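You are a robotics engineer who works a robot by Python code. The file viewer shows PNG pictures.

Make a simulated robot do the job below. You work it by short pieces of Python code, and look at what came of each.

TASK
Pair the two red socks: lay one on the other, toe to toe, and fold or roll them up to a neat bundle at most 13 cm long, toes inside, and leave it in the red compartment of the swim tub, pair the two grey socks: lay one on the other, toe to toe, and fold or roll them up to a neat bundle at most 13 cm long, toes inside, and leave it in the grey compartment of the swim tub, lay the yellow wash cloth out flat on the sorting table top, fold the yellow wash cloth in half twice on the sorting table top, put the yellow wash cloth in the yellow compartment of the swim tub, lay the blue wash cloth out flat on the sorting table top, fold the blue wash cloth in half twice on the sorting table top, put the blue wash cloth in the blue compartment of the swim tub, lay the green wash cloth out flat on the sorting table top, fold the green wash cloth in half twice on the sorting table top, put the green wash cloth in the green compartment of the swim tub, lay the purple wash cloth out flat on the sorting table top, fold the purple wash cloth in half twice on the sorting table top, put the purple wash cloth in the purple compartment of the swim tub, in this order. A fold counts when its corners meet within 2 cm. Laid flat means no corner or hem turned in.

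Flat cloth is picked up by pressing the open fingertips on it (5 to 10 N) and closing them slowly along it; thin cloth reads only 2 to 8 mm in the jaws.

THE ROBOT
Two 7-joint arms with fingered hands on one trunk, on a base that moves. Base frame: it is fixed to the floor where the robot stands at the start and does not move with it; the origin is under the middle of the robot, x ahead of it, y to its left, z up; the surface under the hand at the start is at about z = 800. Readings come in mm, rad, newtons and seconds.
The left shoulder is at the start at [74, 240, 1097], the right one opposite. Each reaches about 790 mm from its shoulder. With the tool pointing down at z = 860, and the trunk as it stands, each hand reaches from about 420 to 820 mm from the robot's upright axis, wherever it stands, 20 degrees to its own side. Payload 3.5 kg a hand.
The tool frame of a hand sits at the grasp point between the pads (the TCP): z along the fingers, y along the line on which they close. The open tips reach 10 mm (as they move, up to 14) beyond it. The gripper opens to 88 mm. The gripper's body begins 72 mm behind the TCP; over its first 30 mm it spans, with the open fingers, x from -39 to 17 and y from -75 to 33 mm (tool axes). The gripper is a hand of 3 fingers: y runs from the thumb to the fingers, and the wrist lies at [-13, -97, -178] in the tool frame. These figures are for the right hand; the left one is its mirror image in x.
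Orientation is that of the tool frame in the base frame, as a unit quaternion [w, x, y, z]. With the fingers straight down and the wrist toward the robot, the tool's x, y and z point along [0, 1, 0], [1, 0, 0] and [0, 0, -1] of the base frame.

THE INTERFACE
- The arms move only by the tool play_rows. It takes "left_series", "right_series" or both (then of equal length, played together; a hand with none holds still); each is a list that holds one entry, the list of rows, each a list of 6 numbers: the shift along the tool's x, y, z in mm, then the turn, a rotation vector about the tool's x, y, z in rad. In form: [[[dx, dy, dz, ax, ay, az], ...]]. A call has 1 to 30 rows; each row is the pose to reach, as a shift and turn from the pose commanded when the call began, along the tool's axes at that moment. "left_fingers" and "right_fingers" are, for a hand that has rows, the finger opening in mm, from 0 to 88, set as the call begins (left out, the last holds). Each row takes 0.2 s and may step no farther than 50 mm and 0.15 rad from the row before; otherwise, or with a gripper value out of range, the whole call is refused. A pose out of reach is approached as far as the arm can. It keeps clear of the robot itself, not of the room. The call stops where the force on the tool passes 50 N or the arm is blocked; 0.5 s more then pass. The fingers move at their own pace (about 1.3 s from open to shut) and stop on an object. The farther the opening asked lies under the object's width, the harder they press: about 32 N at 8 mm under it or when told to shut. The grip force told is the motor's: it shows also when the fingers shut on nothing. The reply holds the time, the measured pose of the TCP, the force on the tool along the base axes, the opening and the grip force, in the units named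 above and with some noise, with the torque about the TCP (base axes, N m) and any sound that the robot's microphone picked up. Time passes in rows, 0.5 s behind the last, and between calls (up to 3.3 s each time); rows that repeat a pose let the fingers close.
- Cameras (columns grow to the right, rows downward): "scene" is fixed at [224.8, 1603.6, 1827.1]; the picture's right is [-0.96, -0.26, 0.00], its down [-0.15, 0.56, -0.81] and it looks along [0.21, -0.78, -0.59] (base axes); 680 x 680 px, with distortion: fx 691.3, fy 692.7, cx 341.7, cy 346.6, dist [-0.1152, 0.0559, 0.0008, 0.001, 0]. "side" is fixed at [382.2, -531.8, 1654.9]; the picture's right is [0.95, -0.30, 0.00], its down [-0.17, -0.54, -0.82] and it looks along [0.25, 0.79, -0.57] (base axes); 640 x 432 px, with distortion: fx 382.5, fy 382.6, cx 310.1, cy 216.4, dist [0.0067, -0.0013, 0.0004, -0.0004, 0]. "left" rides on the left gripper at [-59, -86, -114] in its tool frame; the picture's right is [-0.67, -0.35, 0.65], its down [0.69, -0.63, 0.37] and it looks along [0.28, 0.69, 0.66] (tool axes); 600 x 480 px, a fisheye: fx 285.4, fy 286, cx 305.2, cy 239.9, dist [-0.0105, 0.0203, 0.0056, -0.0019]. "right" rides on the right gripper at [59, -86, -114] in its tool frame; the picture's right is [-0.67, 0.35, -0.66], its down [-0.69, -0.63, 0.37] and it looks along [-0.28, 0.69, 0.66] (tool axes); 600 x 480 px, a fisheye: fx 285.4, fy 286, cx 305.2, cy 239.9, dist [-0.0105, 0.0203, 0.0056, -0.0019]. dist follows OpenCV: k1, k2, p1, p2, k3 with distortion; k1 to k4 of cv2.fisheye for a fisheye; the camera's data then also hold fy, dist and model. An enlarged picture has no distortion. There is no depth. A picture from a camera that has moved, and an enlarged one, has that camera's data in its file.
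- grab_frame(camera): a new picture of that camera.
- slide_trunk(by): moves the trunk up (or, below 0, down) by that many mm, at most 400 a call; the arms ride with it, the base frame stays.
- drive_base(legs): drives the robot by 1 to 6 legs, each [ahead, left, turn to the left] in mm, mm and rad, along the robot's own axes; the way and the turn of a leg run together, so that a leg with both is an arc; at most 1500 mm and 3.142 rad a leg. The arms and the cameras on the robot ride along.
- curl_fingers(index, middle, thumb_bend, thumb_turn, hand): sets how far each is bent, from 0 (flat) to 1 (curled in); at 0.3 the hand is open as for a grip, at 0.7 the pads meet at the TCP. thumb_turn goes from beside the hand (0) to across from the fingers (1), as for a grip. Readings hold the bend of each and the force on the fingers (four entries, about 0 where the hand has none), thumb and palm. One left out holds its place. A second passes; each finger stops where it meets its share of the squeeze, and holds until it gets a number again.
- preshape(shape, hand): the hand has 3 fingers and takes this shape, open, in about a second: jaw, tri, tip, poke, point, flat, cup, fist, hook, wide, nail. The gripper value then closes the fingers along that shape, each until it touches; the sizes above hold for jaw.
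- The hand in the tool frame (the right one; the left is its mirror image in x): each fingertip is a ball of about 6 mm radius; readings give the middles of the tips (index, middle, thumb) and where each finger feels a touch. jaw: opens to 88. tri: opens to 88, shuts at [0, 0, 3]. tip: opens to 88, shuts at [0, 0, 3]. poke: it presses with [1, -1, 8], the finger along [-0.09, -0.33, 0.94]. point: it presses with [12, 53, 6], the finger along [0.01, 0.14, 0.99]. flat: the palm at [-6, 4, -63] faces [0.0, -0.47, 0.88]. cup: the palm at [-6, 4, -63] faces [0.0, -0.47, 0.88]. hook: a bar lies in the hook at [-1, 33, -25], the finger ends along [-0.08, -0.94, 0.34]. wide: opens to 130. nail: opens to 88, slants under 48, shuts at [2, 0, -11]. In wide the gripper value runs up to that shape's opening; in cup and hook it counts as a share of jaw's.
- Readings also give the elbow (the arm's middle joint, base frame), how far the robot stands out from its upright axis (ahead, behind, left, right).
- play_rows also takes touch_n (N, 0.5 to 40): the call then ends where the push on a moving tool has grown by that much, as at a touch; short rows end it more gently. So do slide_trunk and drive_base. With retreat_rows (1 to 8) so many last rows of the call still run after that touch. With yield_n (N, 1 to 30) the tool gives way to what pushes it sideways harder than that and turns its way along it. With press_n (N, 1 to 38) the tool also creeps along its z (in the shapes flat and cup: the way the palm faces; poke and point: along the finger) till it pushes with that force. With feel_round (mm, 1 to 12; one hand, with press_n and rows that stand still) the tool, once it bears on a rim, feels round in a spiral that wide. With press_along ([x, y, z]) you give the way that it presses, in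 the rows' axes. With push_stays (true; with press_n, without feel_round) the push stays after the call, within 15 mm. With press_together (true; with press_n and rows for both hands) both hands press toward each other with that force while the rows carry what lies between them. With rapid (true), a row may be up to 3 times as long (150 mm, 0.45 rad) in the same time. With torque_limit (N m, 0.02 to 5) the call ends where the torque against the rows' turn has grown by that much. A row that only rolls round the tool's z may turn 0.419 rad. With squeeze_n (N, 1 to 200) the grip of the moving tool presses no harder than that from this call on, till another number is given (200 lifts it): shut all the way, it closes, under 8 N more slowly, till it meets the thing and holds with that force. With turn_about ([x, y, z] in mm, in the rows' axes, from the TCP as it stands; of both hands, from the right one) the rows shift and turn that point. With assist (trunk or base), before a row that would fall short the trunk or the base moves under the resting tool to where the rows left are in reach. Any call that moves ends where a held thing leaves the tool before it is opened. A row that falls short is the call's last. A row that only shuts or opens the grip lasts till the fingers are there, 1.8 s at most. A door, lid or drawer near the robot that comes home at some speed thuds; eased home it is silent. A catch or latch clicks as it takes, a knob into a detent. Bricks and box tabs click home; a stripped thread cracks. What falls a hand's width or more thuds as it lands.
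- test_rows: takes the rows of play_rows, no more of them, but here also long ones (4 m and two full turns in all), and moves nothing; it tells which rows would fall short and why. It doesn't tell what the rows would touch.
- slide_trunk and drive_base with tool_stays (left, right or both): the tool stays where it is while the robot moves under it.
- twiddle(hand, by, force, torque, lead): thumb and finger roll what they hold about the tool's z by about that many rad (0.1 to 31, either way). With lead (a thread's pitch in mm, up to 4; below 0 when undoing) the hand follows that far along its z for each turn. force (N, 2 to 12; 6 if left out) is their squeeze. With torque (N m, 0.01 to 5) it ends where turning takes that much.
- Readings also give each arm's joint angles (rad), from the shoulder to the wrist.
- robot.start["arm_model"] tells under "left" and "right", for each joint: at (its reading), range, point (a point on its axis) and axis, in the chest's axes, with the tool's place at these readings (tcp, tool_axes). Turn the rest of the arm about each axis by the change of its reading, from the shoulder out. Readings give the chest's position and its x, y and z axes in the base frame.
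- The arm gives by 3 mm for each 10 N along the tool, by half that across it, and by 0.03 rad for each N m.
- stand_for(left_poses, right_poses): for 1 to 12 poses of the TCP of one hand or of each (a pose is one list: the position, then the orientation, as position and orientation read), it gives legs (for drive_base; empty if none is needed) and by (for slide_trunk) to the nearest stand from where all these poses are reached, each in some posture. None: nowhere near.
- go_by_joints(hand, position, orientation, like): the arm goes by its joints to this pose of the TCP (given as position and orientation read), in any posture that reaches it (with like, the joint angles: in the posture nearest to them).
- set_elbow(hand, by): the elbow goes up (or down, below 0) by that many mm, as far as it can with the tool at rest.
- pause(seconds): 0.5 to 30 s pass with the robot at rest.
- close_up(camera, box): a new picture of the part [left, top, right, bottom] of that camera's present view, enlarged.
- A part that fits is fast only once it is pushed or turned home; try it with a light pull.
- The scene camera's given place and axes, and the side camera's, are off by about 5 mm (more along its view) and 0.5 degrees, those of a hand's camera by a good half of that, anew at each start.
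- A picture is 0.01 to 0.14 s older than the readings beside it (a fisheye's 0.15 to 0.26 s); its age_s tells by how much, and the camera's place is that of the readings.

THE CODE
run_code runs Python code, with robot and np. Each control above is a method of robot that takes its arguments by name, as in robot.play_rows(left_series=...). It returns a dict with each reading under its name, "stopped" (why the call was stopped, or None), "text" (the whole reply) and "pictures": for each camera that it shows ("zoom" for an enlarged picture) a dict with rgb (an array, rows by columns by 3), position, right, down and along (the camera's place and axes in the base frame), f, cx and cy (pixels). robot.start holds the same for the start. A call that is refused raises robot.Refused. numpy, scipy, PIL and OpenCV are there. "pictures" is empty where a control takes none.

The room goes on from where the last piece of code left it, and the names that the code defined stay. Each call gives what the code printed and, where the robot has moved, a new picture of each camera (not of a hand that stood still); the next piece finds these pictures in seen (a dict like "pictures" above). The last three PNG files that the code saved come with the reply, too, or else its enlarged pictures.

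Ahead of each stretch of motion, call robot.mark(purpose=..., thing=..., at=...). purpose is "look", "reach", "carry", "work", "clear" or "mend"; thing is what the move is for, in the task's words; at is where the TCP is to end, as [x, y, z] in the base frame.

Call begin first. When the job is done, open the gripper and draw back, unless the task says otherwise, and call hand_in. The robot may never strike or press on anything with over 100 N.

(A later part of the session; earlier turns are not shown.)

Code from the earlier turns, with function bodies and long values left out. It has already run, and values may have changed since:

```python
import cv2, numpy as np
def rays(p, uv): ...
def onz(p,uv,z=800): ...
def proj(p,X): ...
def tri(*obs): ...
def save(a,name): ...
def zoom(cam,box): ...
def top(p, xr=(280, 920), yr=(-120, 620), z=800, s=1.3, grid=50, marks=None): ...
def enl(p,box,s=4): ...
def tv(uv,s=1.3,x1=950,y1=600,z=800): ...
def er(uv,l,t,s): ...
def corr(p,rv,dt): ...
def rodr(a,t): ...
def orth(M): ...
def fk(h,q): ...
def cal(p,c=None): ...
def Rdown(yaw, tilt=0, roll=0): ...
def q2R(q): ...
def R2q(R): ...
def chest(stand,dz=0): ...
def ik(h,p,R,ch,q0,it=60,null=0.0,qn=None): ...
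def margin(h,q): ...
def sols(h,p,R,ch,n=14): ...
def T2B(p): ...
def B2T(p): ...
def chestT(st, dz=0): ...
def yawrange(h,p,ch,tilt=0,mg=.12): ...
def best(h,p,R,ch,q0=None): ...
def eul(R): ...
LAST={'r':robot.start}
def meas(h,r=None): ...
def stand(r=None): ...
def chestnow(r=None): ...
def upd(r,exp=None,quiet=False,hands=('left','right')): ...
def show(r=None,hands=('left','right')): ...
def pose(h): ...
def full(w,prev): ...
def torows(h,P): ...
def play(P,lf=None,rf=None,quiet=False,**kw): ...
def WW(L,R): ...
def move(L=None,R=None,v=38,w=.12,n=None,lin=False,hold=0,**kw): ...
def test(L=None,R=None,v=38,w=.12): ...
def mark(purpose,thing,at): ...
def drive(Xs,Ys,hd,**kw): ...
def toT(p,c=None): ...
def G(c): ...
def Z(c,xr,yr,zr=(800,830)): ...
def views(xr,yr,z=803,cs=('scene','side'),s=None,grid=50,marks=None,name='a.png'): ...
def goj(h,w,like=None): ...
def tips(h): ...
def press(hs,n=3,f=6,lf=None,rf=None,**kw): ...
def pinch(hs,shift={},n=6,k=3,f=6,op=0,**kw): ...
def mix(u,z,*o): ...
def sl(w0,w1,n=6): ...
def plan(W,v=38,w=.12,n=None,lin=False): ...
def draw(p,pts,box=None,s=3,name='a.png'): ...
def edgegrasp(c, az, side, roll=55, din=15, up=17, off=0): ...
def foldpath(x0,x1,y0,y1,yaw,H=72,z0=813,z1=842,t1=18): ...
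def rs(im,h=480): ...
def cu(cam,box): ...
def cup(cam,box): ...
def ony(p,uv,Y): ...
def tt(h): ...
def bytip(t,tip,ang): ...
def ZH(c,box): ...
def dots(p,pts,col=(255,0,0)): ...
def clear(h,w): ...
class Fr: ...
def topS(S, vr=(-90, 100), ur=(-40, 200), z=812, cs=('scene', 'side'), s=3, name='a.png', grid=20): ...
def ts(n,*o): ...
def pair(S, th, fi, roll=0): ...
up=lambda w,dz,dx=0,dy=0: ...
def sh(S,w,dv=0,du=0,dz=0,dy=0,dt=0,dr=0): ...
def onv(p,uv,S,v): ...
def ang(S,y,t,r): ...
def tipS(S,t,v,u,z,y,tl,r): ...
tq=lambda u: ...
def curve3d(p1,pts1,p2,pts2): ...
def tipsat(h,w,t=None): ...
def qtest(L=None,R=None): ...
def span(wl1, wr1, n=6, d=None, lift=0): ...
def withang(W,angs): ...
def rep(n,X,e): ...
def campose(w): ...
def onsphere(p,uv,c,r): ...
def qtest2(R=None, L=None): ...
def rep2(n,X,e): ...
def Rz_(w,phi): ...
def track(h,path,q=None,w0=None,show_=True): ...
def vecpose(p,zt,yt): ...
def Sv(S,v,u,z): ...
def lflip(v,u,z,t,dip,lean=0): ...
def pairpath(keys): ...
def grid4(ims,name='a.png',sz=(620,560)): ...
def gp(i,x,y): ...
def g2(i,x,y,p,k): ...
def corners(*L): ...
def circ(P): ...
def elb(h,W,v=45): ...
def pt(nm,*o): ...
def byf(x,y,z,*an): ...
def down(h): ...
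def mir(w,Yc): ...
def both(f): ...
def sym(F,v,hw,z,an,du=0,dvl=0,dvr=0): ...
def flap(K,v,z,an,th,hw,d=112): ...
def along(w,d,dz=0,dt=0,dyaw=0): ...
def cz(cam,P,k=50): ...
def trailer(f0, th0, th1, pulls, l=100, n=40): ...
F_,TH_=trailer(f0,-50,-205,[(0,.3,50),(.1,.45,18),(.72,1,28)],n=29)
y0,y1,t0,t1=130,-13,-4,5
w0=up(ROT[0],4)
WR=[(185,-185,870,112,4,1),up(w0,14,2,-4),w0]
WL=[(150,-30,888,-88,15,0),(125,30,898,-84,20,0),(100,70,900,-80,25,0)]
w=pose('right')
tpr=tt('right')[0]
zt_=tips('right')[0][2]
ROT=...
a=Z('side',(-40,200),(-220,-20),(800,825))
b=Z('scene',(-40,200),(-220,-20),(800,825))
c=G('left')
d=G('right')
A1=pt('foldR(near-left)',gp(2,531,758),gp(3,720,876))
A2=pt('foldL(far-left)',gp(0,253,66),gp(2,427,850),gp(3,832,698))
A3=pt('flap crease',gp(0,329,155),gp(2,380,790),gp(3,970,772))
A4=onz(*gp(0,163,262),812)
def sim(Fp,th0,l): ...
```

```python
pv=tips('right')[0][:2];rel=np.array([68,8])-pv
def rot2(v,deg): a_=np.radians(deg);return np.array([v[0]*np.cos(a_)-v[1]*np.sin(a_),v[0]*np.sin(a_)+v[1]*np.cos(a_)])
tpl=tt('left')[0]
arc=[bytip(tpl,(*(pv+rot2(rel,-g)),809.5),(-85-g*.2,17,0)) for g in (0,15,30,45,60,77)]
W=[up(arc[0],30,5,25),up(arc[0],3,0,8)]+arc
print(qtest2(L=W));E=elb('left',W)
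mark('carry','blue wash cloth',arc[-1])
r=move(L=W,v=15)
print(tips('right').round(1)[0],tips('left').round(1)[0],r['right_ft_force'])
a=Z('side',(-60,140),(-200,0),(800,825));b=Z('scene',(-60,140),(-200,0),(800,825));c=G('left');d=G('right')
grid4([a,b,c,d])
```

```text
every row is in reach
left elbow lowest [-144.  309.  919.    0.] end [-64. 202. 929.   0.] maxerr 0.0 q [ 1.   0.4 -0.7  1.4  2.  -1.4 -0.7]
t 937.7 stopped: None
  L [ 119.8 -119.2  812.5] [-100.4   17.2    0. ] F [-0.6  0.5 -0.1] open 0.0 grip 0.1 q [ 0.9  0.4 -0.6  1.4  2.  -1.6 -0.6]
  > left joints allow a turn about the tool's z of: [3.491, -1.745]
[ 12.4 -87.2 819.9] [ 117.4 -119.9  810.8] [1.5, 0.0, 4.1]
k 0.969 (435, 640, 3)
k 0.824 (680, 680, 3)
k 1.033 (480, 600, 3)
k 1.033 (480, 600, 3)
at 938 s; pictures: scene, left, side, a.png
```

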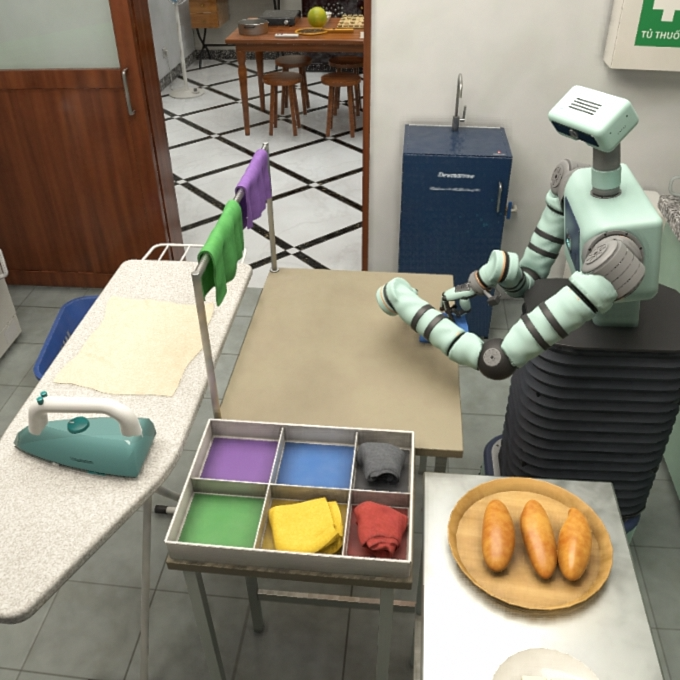

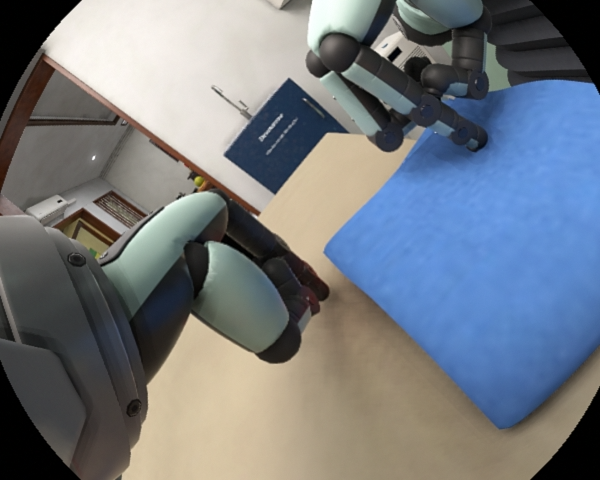

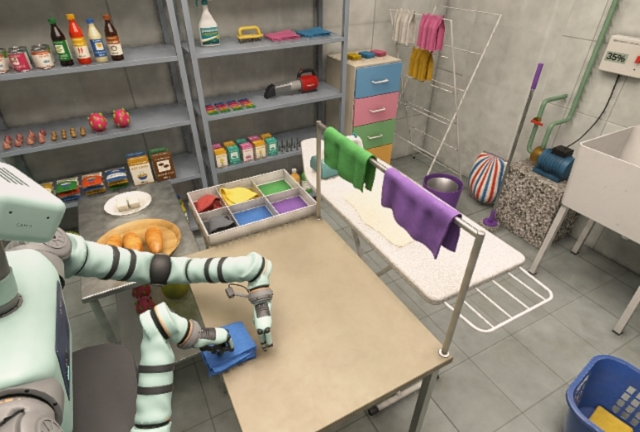

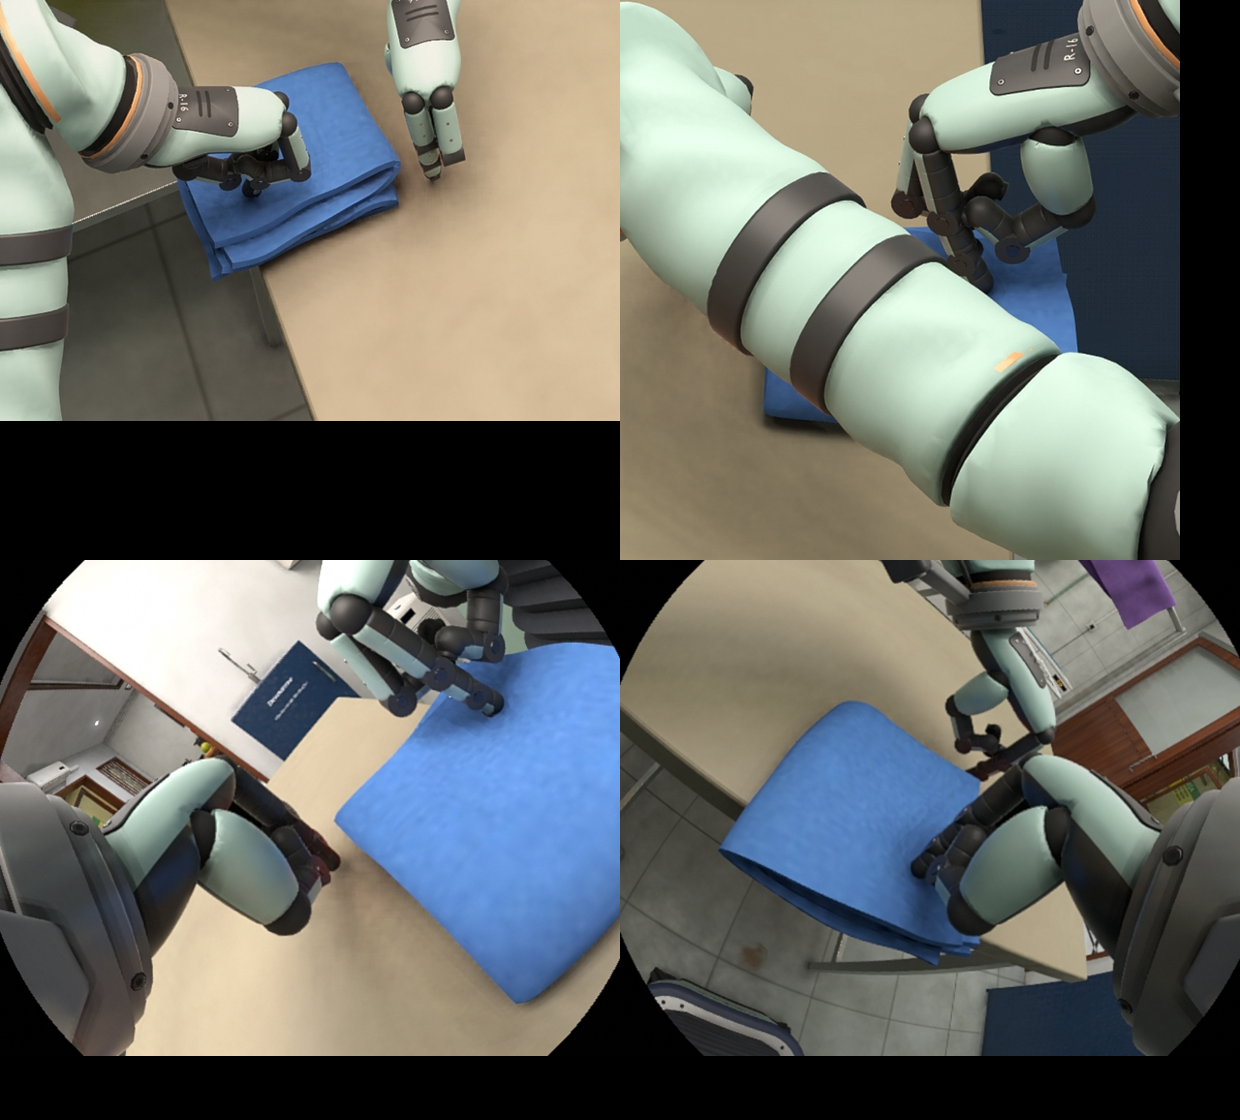

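```python
wr=pose('right');wl=pose('left')
WR=[up(wr,14,0,0),(25,-130,865,5,6,0),(50,-230,895,35,8,0),(60,-310,905,55,10,0)]
WL=[up(wl,20,3,0),(120,-105,865,-90,14,0),(95,-70,880,-55,5,0),(62,-52,872,-25,-2,0)]
print(qtest2(L=WL,R=WR))
mark('mend','blue wash cloth',WL[-1])
r=move(L=WL,R=WR,v=28)
r=robot.preshape(shape='jaw',hand='left');LAST['r']=r
a=Z('side',(-60,140),(-160,20),(800,825));b=Z('scene',(-60,140),(-160,20),(800,825));c=G('left');d=cz('right',[30,-70,812],90)
grid4([a,b,c,d])
```

```text
every row is in reach
t 942.2 stopped: None
  L [ 59.5 -54.  873.8] [-25.4  -1.9  -0.2] F [ 0.6  0.1 -0.3] open 0.0 grip 0.0 q [ 0.9  0.6 -0.8  2.2  1.3 -2.   1.5]
  R [  59.4 -308.9  900.6] [54.6  9.9  0. ] F [-0.9  0.8 -0.4] open 0.0 grip 0.1 q [ 0.4  0.8 -0.   2.2  1.7 -1.6  0.3]
  > left joints allow a turn about the tool's z of: [2.618, -0.524] | right joints allow a turn about the tool's z of: [1.396, -4.538]
k 0.969 (435, 640, 3)
k 0.824 (680, 680, 3)
k 1.033 (480, 600, 3)
k 0.933 (600, 600, 3)
at 943 s; pictures: scene, right, left, side, a.png
```

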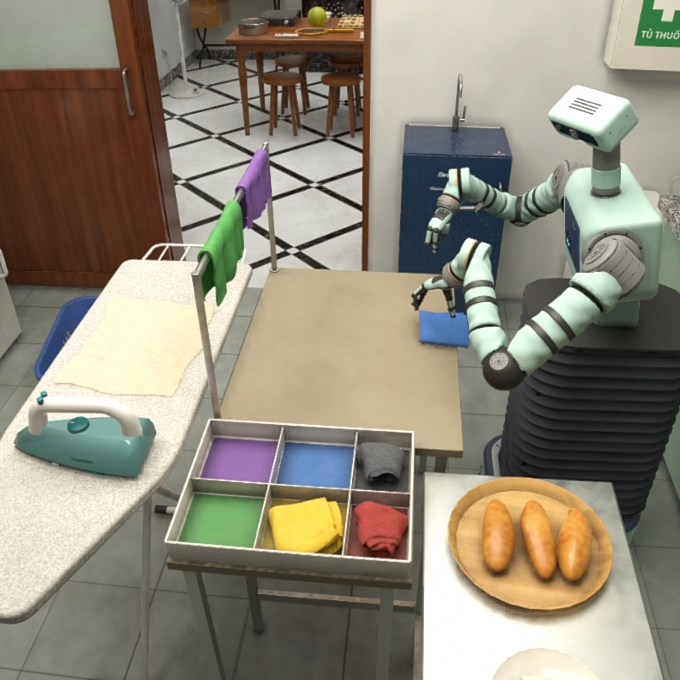

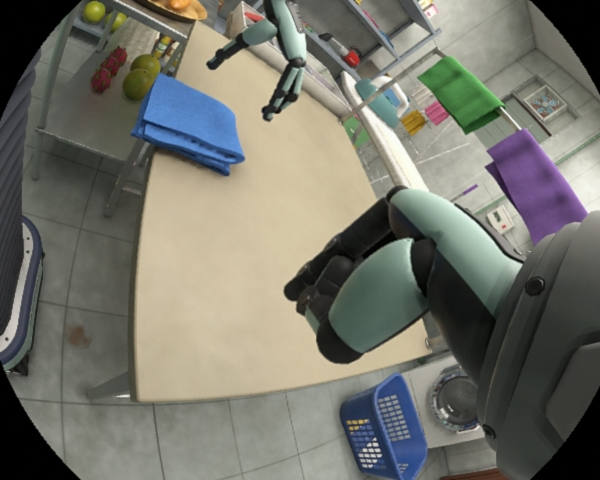

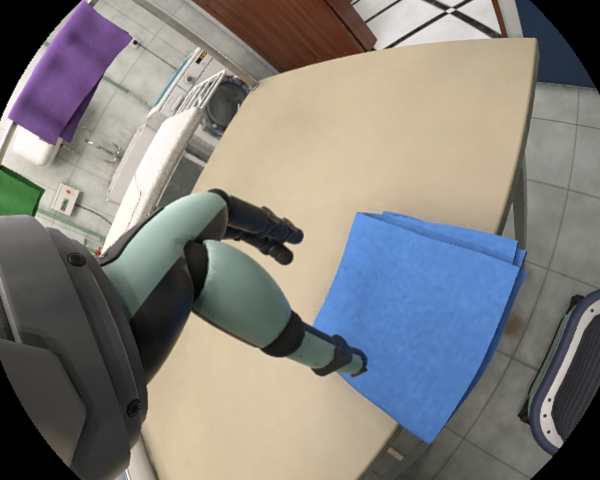

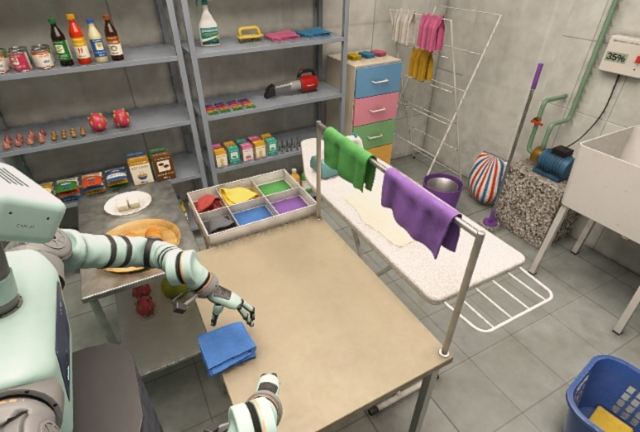

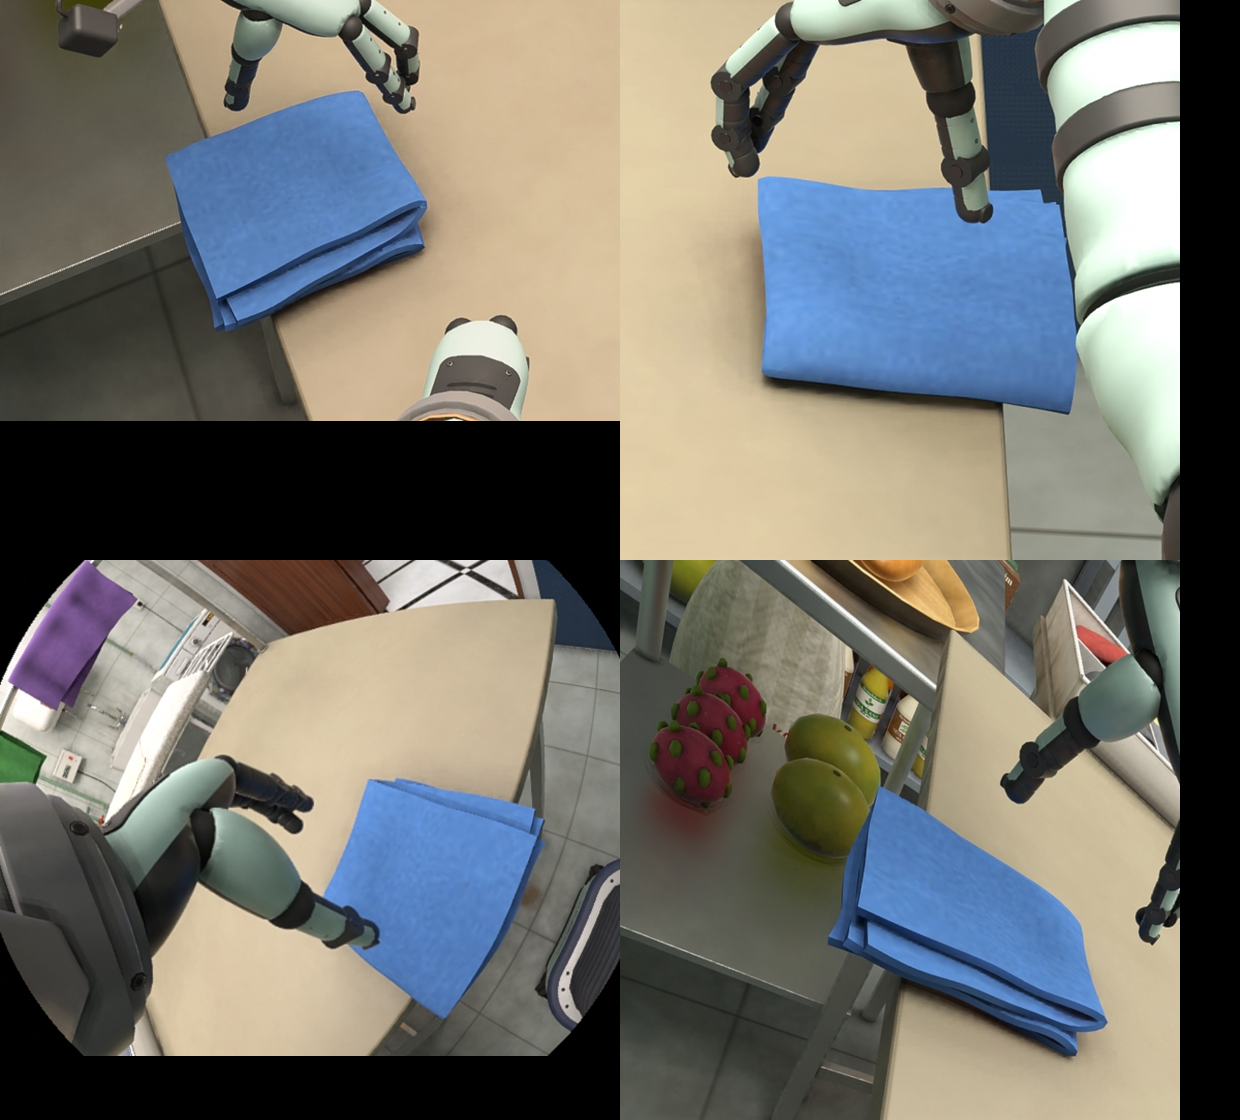

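```python
a=Z('side',(-45,10),(-150,-100),(795,825));b=Z('scene',(-45,10),(-150,-100),(795,825));c=cz('left',[-22,-125,812],40);d=cz('right',[-22,-125,812],25)
grid4([a,b,c,d])
```

```text
k 0.969 (435, 640, 3)
k 0.824 (680, 680, 3)
k 0.933 (600, 600, 3)
k 0.933 (600, 600, 3)
at 943 s; pictures: a.png
```

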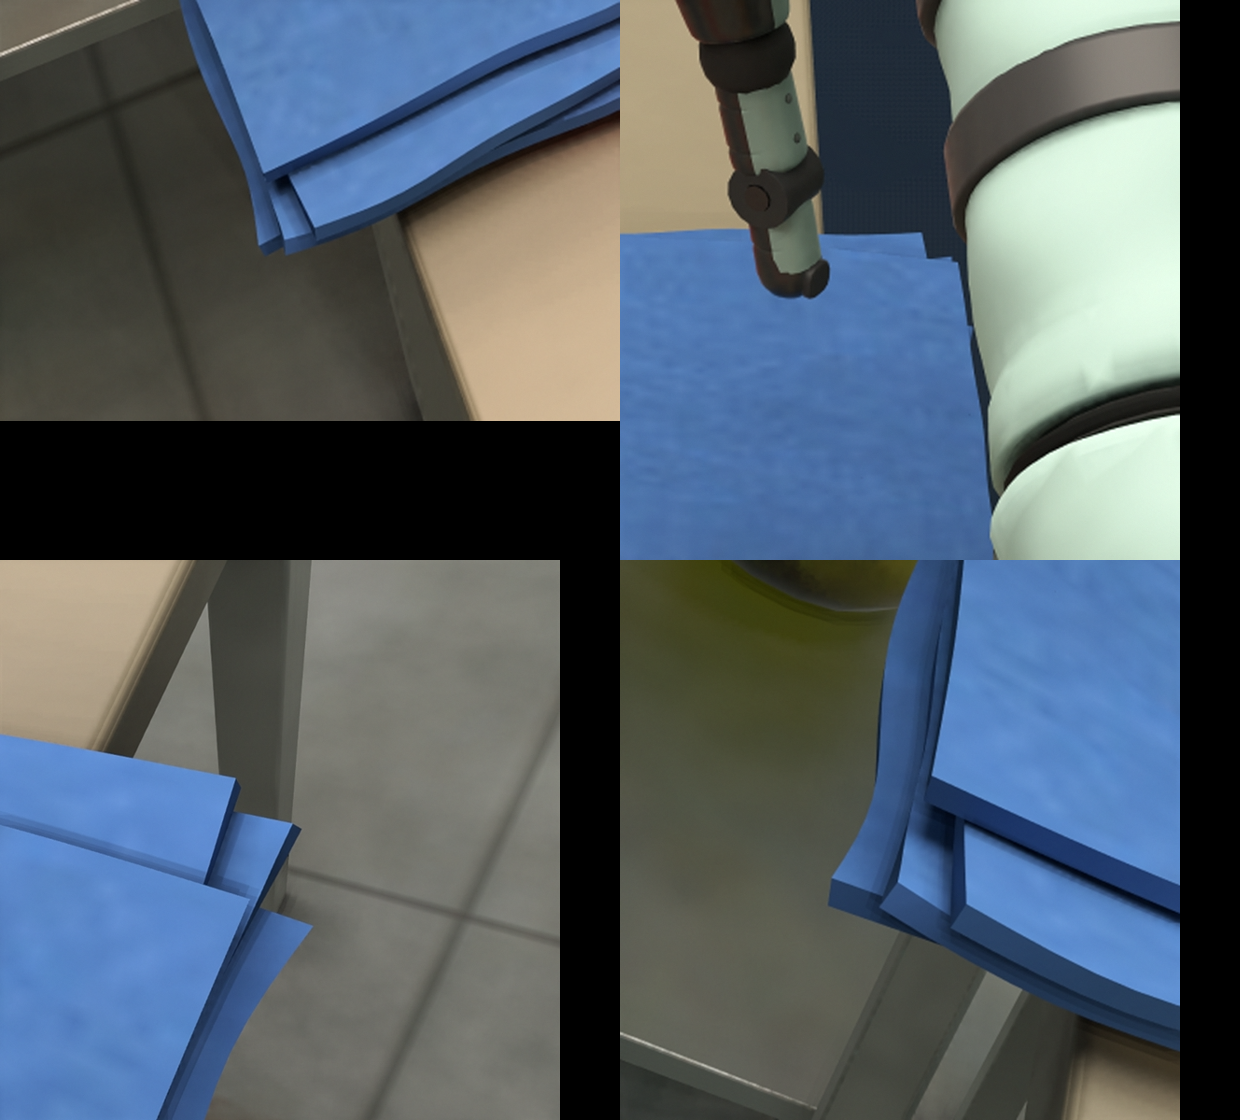

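```python
KS=[.969,.824,.933,.933]
P=corners([gp(0,266,174),gp(1,958,263),gp(2,250,899),gp(3,933,776)],[gp(0,313,228),gp(1,921,233),gp(2,235,778),gp(3,967,905)],[gp(0,285,241),gp(2,294,824),gp(3,897,883)],[gp(0,260,241),gp(2,312,926),gp(3,831,879)])
for yw in (-15,-30,-45):
    g=(-8,-102,808,yw,39,-3);print(yw,clear('left',g)[3].round(),qtest2(L=[up(g,20,-25*np.cos(np.radians(yw)),-25*np.sin(np.radians(yw))),g]))
```

```text
T1 [ -25.8 -116.9  819.9] [0.9, 1.8, 1.9, 1.1]
T2 [ -19.4 -132.9  816.4] [0.7, 1.7, 1.8, 1.3]
T3 [ -25.7 -129.   810.3] [0.6, 0.5, 0.9]
T4 [ -30.7 -119.2  799.1] [0.2, 0.5, 0.5]
{'12': (18, 17), '13': (15, 12), '14': (21, 5), '23': (10, 7), '24': (25, 18), '34': (16, 11)}
-15 [-183.  -32.  885.] every row is in reach
-30 [-159.   11.  885.] every row is in reach
-45 [-124.   46.  885.] every row is in reach
at 943 s; pictures: scene, side
```

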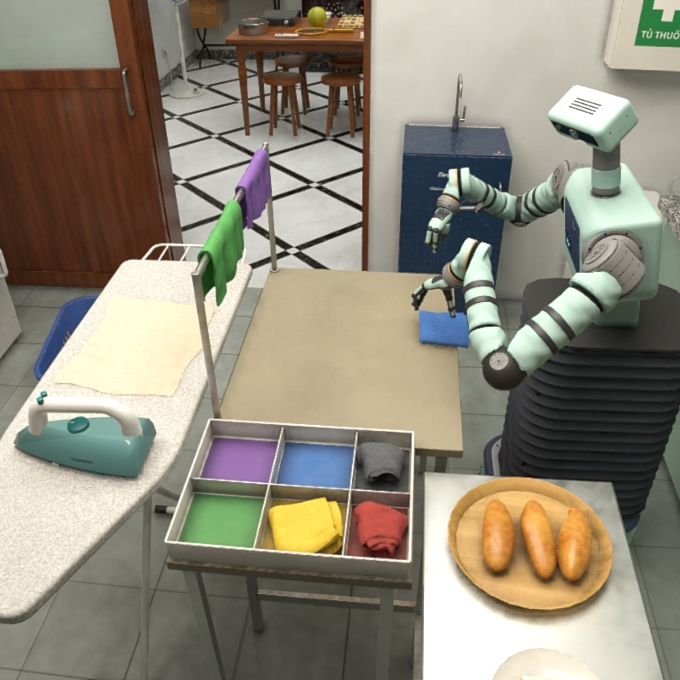

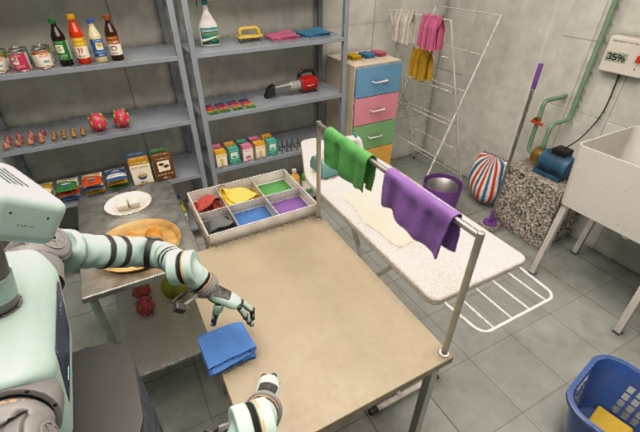

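```python
for yw in (3,-5):
    g=(-15,-98,803,yw,39,-3);print(yw,clear('left',g)[3].round(),qtest2(L=[up(g,20,-15,0),g]))
Cb=np.array([298,447])
def keys(C,dyaw=0): 
    K_=[(24,22,985,28,8,-50),(40,13,958,26,9,-48),(28,3,926,18,16,-40),(4,-13,896,8,24,-26),(-19,-29,870,-3,28,-13),(-26,-35,845,-7,27,-2)]
    return [(C[0]+k[0],C[1]+k[1],k[2],k[3]+dyaw,k[4],k[5]) for k in K_]
KB=keys(Cb)
W=[(-15,-98,803,-5,39,-3),(10,-85,900,0,30,-20),(60,0,985,10,15,-40),(180,220,1000,20,10,-48)]+KB
print(qtest2(L=W));q=track('left',W)
```

```text
3 [-203.  -86.  880.] every row is in reach
-5 [-199.  -60.  880.] every row is in reach
left hand would fall short: row 3, 4, 5, 6, 7, 8, 9, 10 (row 3: joint 4 at its end (1 is at the shoulder); short by 126.0 mm and 0.401 rad; another posture of the arm reaches the last pose; with assist the robot looks for a place from which the rows are in reach)
[ 0.1  0.3 -1.1  2.2 -0.7 -1.3  1.5] 0.0 elb [-326.  189.  814.] z [ 0.6 -0.1 -0.8] y [ 0.8 -0.1  0.6] wr [-199.  -60.  880.]
[ 0.2  0.2 -0.8  2.5  0.  -1.6  1.3] 0.0 elb [-276.  176.  812.] z [ 0.5 -0.3 -0.8] y [0.9 0.  0.5] wr [-155.  -12.  993.]
[ 0.5  0.6 -0.2  2.5  1.  -1.8  1.8] 46.7 elb [-180.  273.  873.] z [ 0.3 -0.6 -0.7] y [0.9 0.2 0.3] wr [ -86.  100. 1084.]
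[ 0.3  1.1  0.1  2.   1.4 -1.   1.3] 0.0 elb [-231.  401.  994.] z [ 0.4 -0.7 -0.7] y [0.9 0.3 0.2] wr [  24.  313. 1091.]
[ 1.3  1.   0.5  0.   1.4 -1.2 -0. ] 29.6 elb [ -67.  333. 1120.] z [ 0.4 -0.6 -0.6] y [0.9 0.5 0.1] wr [ 156.  545. 1075.]
[ 1.3  1.   1.   0.   1.  -1.2 -0.1] 42.3 elb [ -70.  335. 1105.] z [ 0.4 -0.6 -0.7] y [0.9 0.4 0.2] wr [ 175.  537. 1051.]
[ 1.3  0.9  1.1  0.   0.9 -1.2 -0.4] 32.4 elb [ -72.  336. 1090.] z [ 0.4 -0.6 -0.7] y [0.9 0.3 0.3] wr [ 165.  529. 1022.]
[ 1.1  0.7  1.   0.5  1.1 -1.3 -0.5] 0.0 elb [ -67.  303. 1013.] z [ 0.4 -0.4 -0.8] y [0.9 0.1 0.4] wr [140. 502. 997.]
[ 0.8  0.6  0.7  0.9  1.3 -1.3 -0.5] 0.0 elb [-101.  293.  949.] z [ 0.5 -0.2 -0.9] y [ 0.9 -0.1  0.5] wr [116. 479. 975.]
[ 0.7  0.6  0.6  1.   1.3 -1.1 -0.5] 0.0 elb [-131.  297.  922.] z [ 0.5 -0.1 -0.9] y [ 0.9 -0.1  0.5] wr [109. 451. 959.]
at 943 s; pictures: scene, side
```

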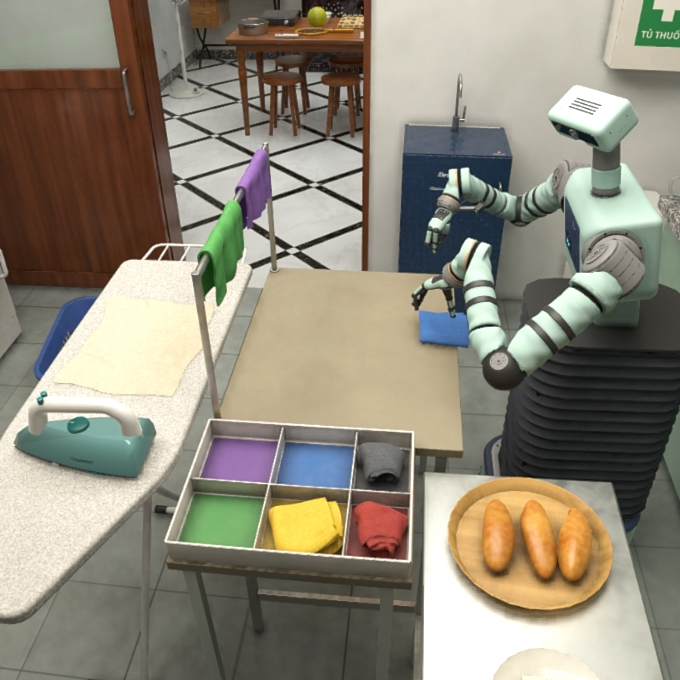

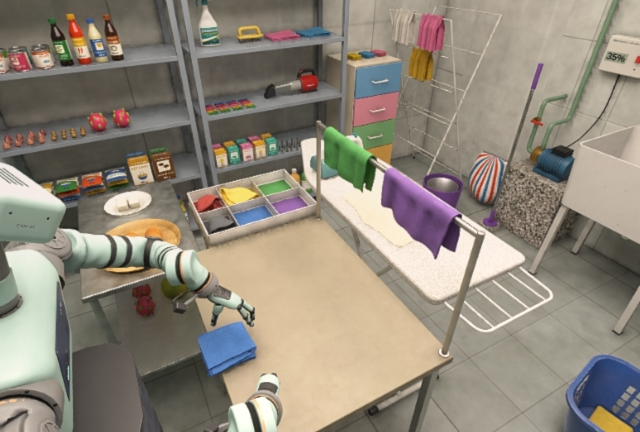

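```python
an=(0,40,-3)
g0=(6,-99,806)+an
W=[(25,-80,868,-12,16,-1),(-14,-97,838,-2,36,-3),(-14,-99,813)+an,(-5,-99,807)+an,g0]
print(qtest2(L=W));E=elb('left',W)
mark('reach','blue wash cloth',g0)
r=move(L=W,lf=75,v=18)
print(tips('left').round(1),r['left_elbow'])
a=Z('side',(-60,60),(-150,-50),(770,835));b=Z('scene',(-60,60),(-150,-50),(770,835));c=ZH('left',[230,180,450,400]);d=cz('right',[-10,-105,805],40)
grid4([a,b,c,d])
```

```text
every row is in reach
left elbow lowest [-300.  161.  809.    0.] end [-318.  166.  810.    0.] maxerr 0.0 q [ 0.1  0.2 -1.   2.1 -0.7 -1.4  1.5]
t 945.8 stopped: None
  L [  8.9 -98.5 805.5] [ 0.3 39.8 -3.1] F [-0.5  0.2 -0.1] open 75.6 grip 0.1 q [ 0.7  0.4 -1.5  2.1 -0.1 -2.2  2.2]
  > left joints allow a turn about the tool's z of: [2.618, -1.047]
[[  44.5 -103.8  831. ]
 [  43.5  -88.9  830.6]
 [ -23.1  -99.2  775.5]] [139.5, 374.2, 859.8]
k 0.969 (435, 640, 3)
k 0.824 (680, 680, 3)
k 0.933 (600, 600, 3)
k 0.933 (600, 600, 3)
at 946 s; pictures: scene, left, side, a.png
```

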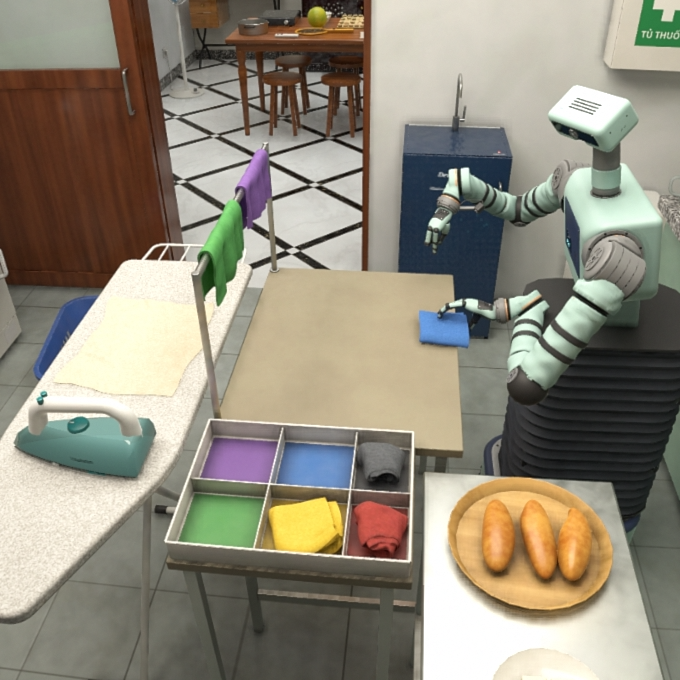

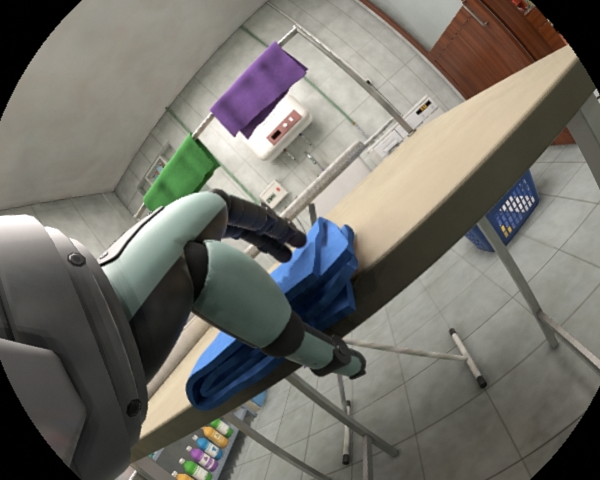

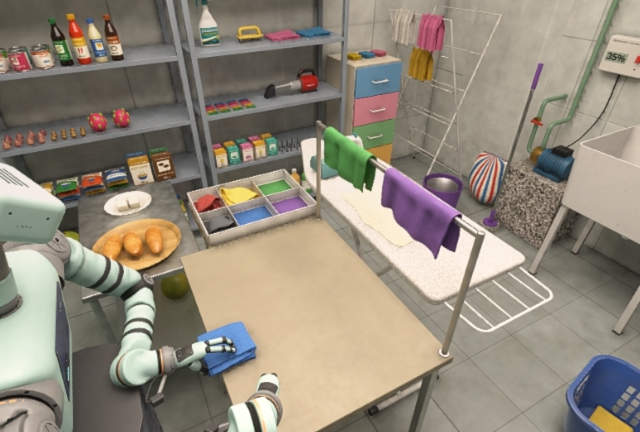

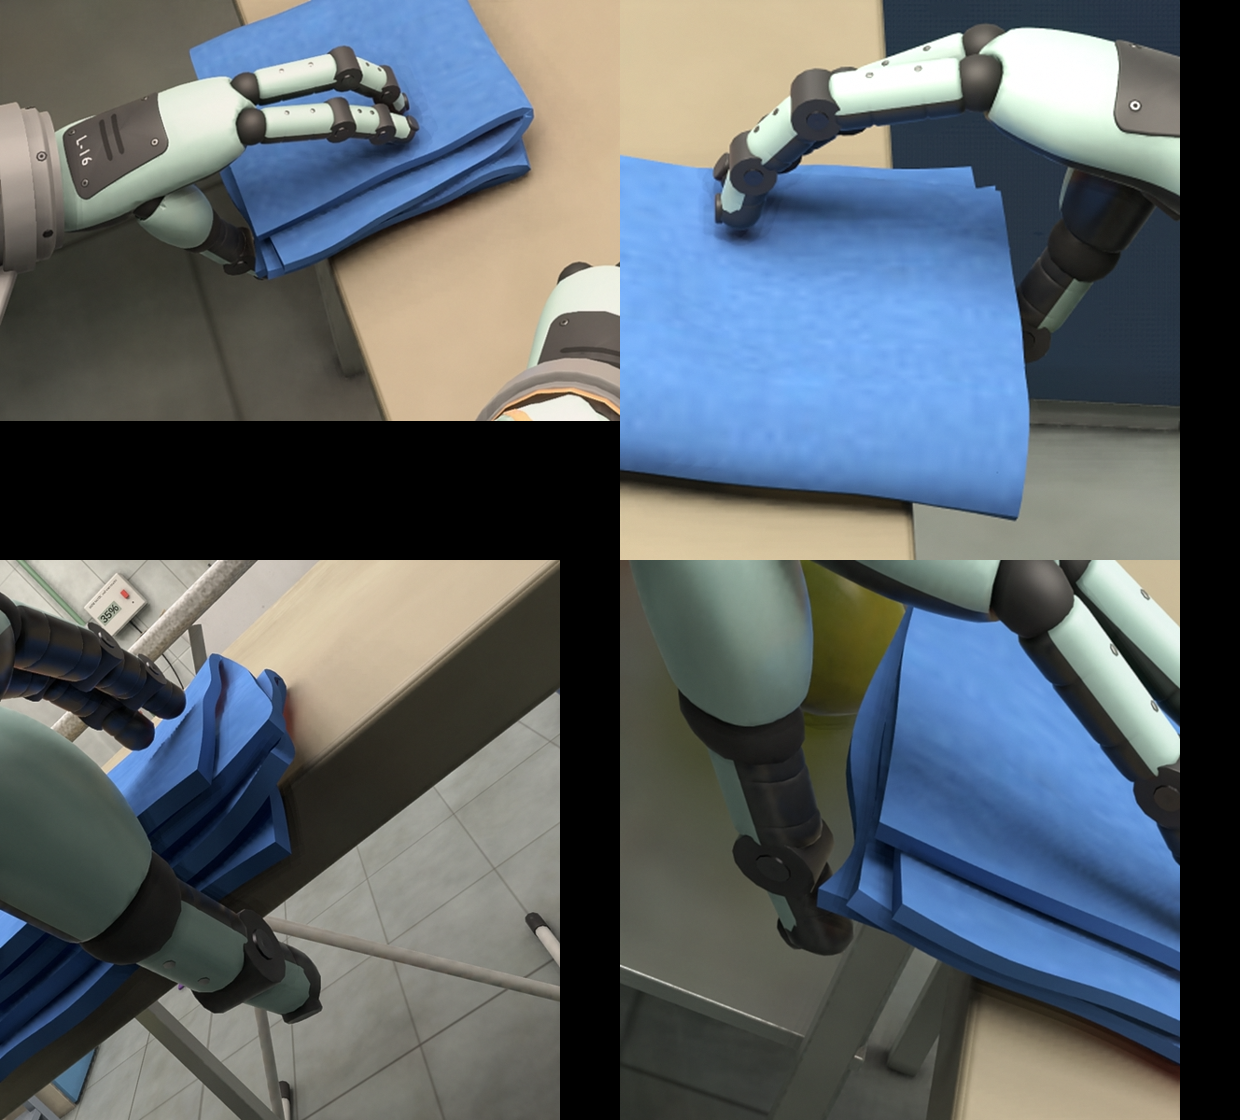

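```python
w=pose('left');print(w.round(1))
e=np.array([-3,w[1],824]);Pp=np.array([np.r_[w[:3]+(e-w[:3])*u,w[3:]] for u in (.33,.52,.71,.88,1,1,1,1)])
r=play({'left':Pp},lf=0)
print(tt('left'),tips('left').round(1))
a=Z('side',(-60,60),(-150,-50),(770,835));b=Z('scene',(-60,60),(-150,-50),(770,835));c=ZH('left',[250,200,410,360]);d=cz('right',[-10,-105,815],35)
grid4([a,b,c,d])
```

```text
[  8.9 -98.5 805.5   0.   40.   -3. ]
t 947.8 stopped: None
  L [ -5.1 -97.7 823.4] [ 0.4 40.  -3.2] F [-0.  -0.1 -0.5] open 26.3 grip 0.1 q [ 0.7  0.4 -1.5  2.2 -0.1 -2.2  2.2]
  > left joints allow a turn about the tool's z of: [2.618, -1.047]
[[ -5.1  14.    3.1]
 [  9.3  16.2   3.3]
 [ -0.4 -24.9   3.5]] [[   7.5 -102.9  830.3]
 [   9.7  -88.5  830.9]
 [ -21.9  -98.4  804.7]]
k 0.969 (435, 640, 3)
k 0.824 (680, 680, 3)
k 0.933 (600, 600, 3)
k 0.933 (600, 600, 3)
at 949 s; pictures: scene, left, side, a.png
```

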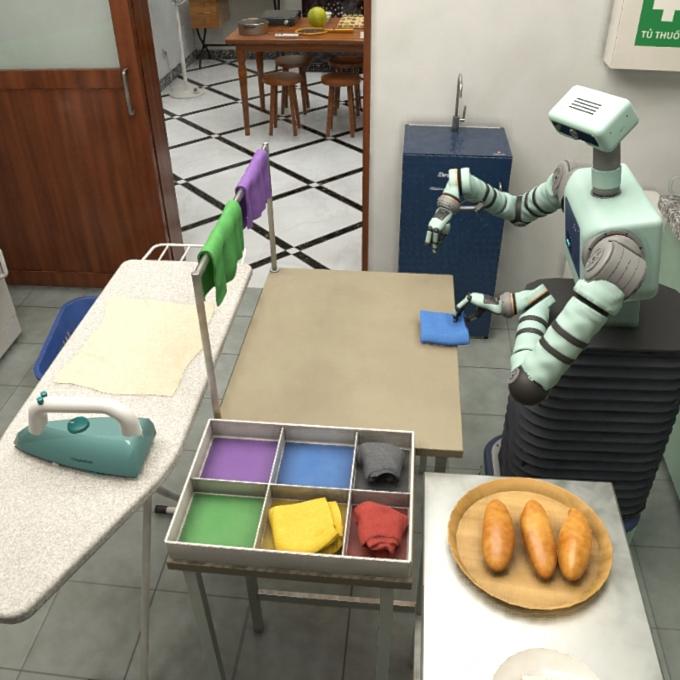

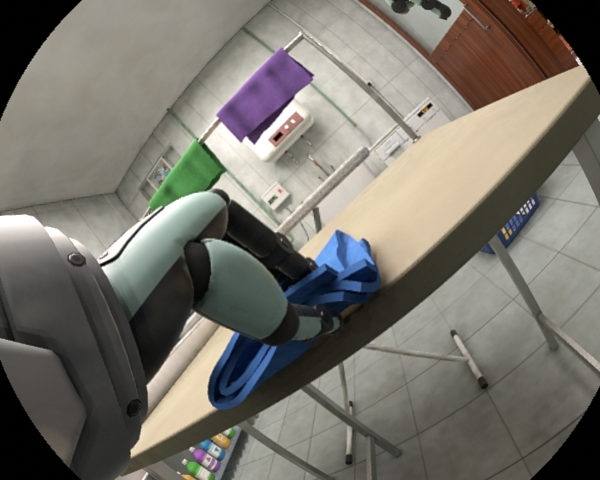

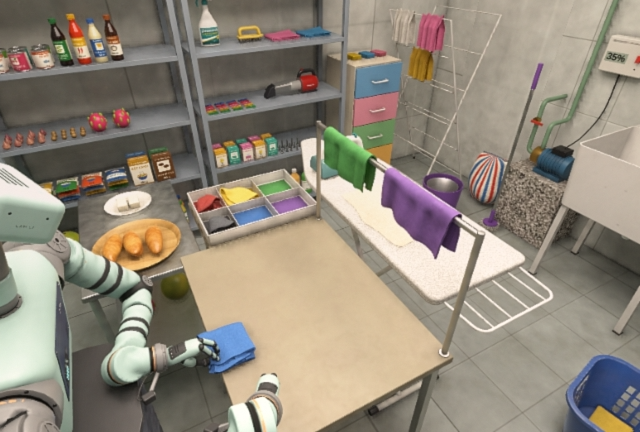

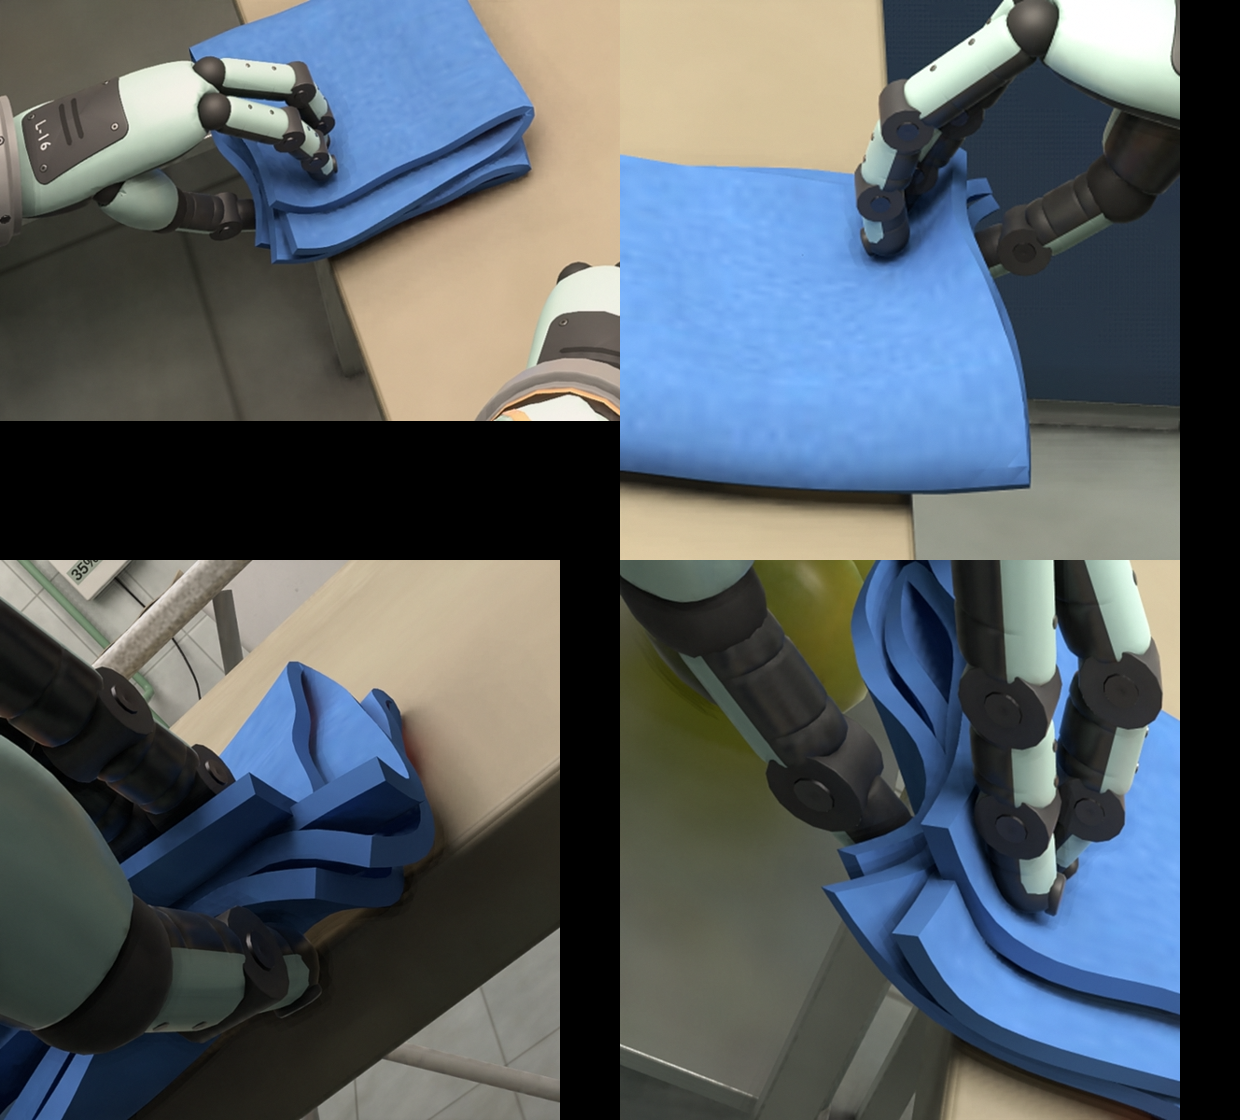

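```python
r=robot.pause(seconds=.5);LAST['r']=r
print(r['left_opening'],r['left_finger_force'],tt('left'),tips('left').round(1))
a=Z('side',(-40,30),(-145,-80),(790,835));b=Z('scene',(-40,30),(-145,-80),(790,835));c=ZH('left',[270,220,390,340]);d=cz('right',[-10,-110,818],28)
grid4([a,b,c,d])
```

```text
0.0 31.6 [[ -5.8   3.9   4.2]
 [  8.6   4.9   5.2]
 [  0.2 -14.6   3. ]] [[  -0.1 -104.6  824.8]
 [   1.8  -90.2  824. ]
 [ -14.8  -98.6  813.5]]
k 0.969 (435, 640, 3)
k 0.824 (680, 680, 3)
k 0.933 (600, 600, 3)
k 0.933 (600, 600, 3)
at 950 s; pictures: scene, side, a.png
```

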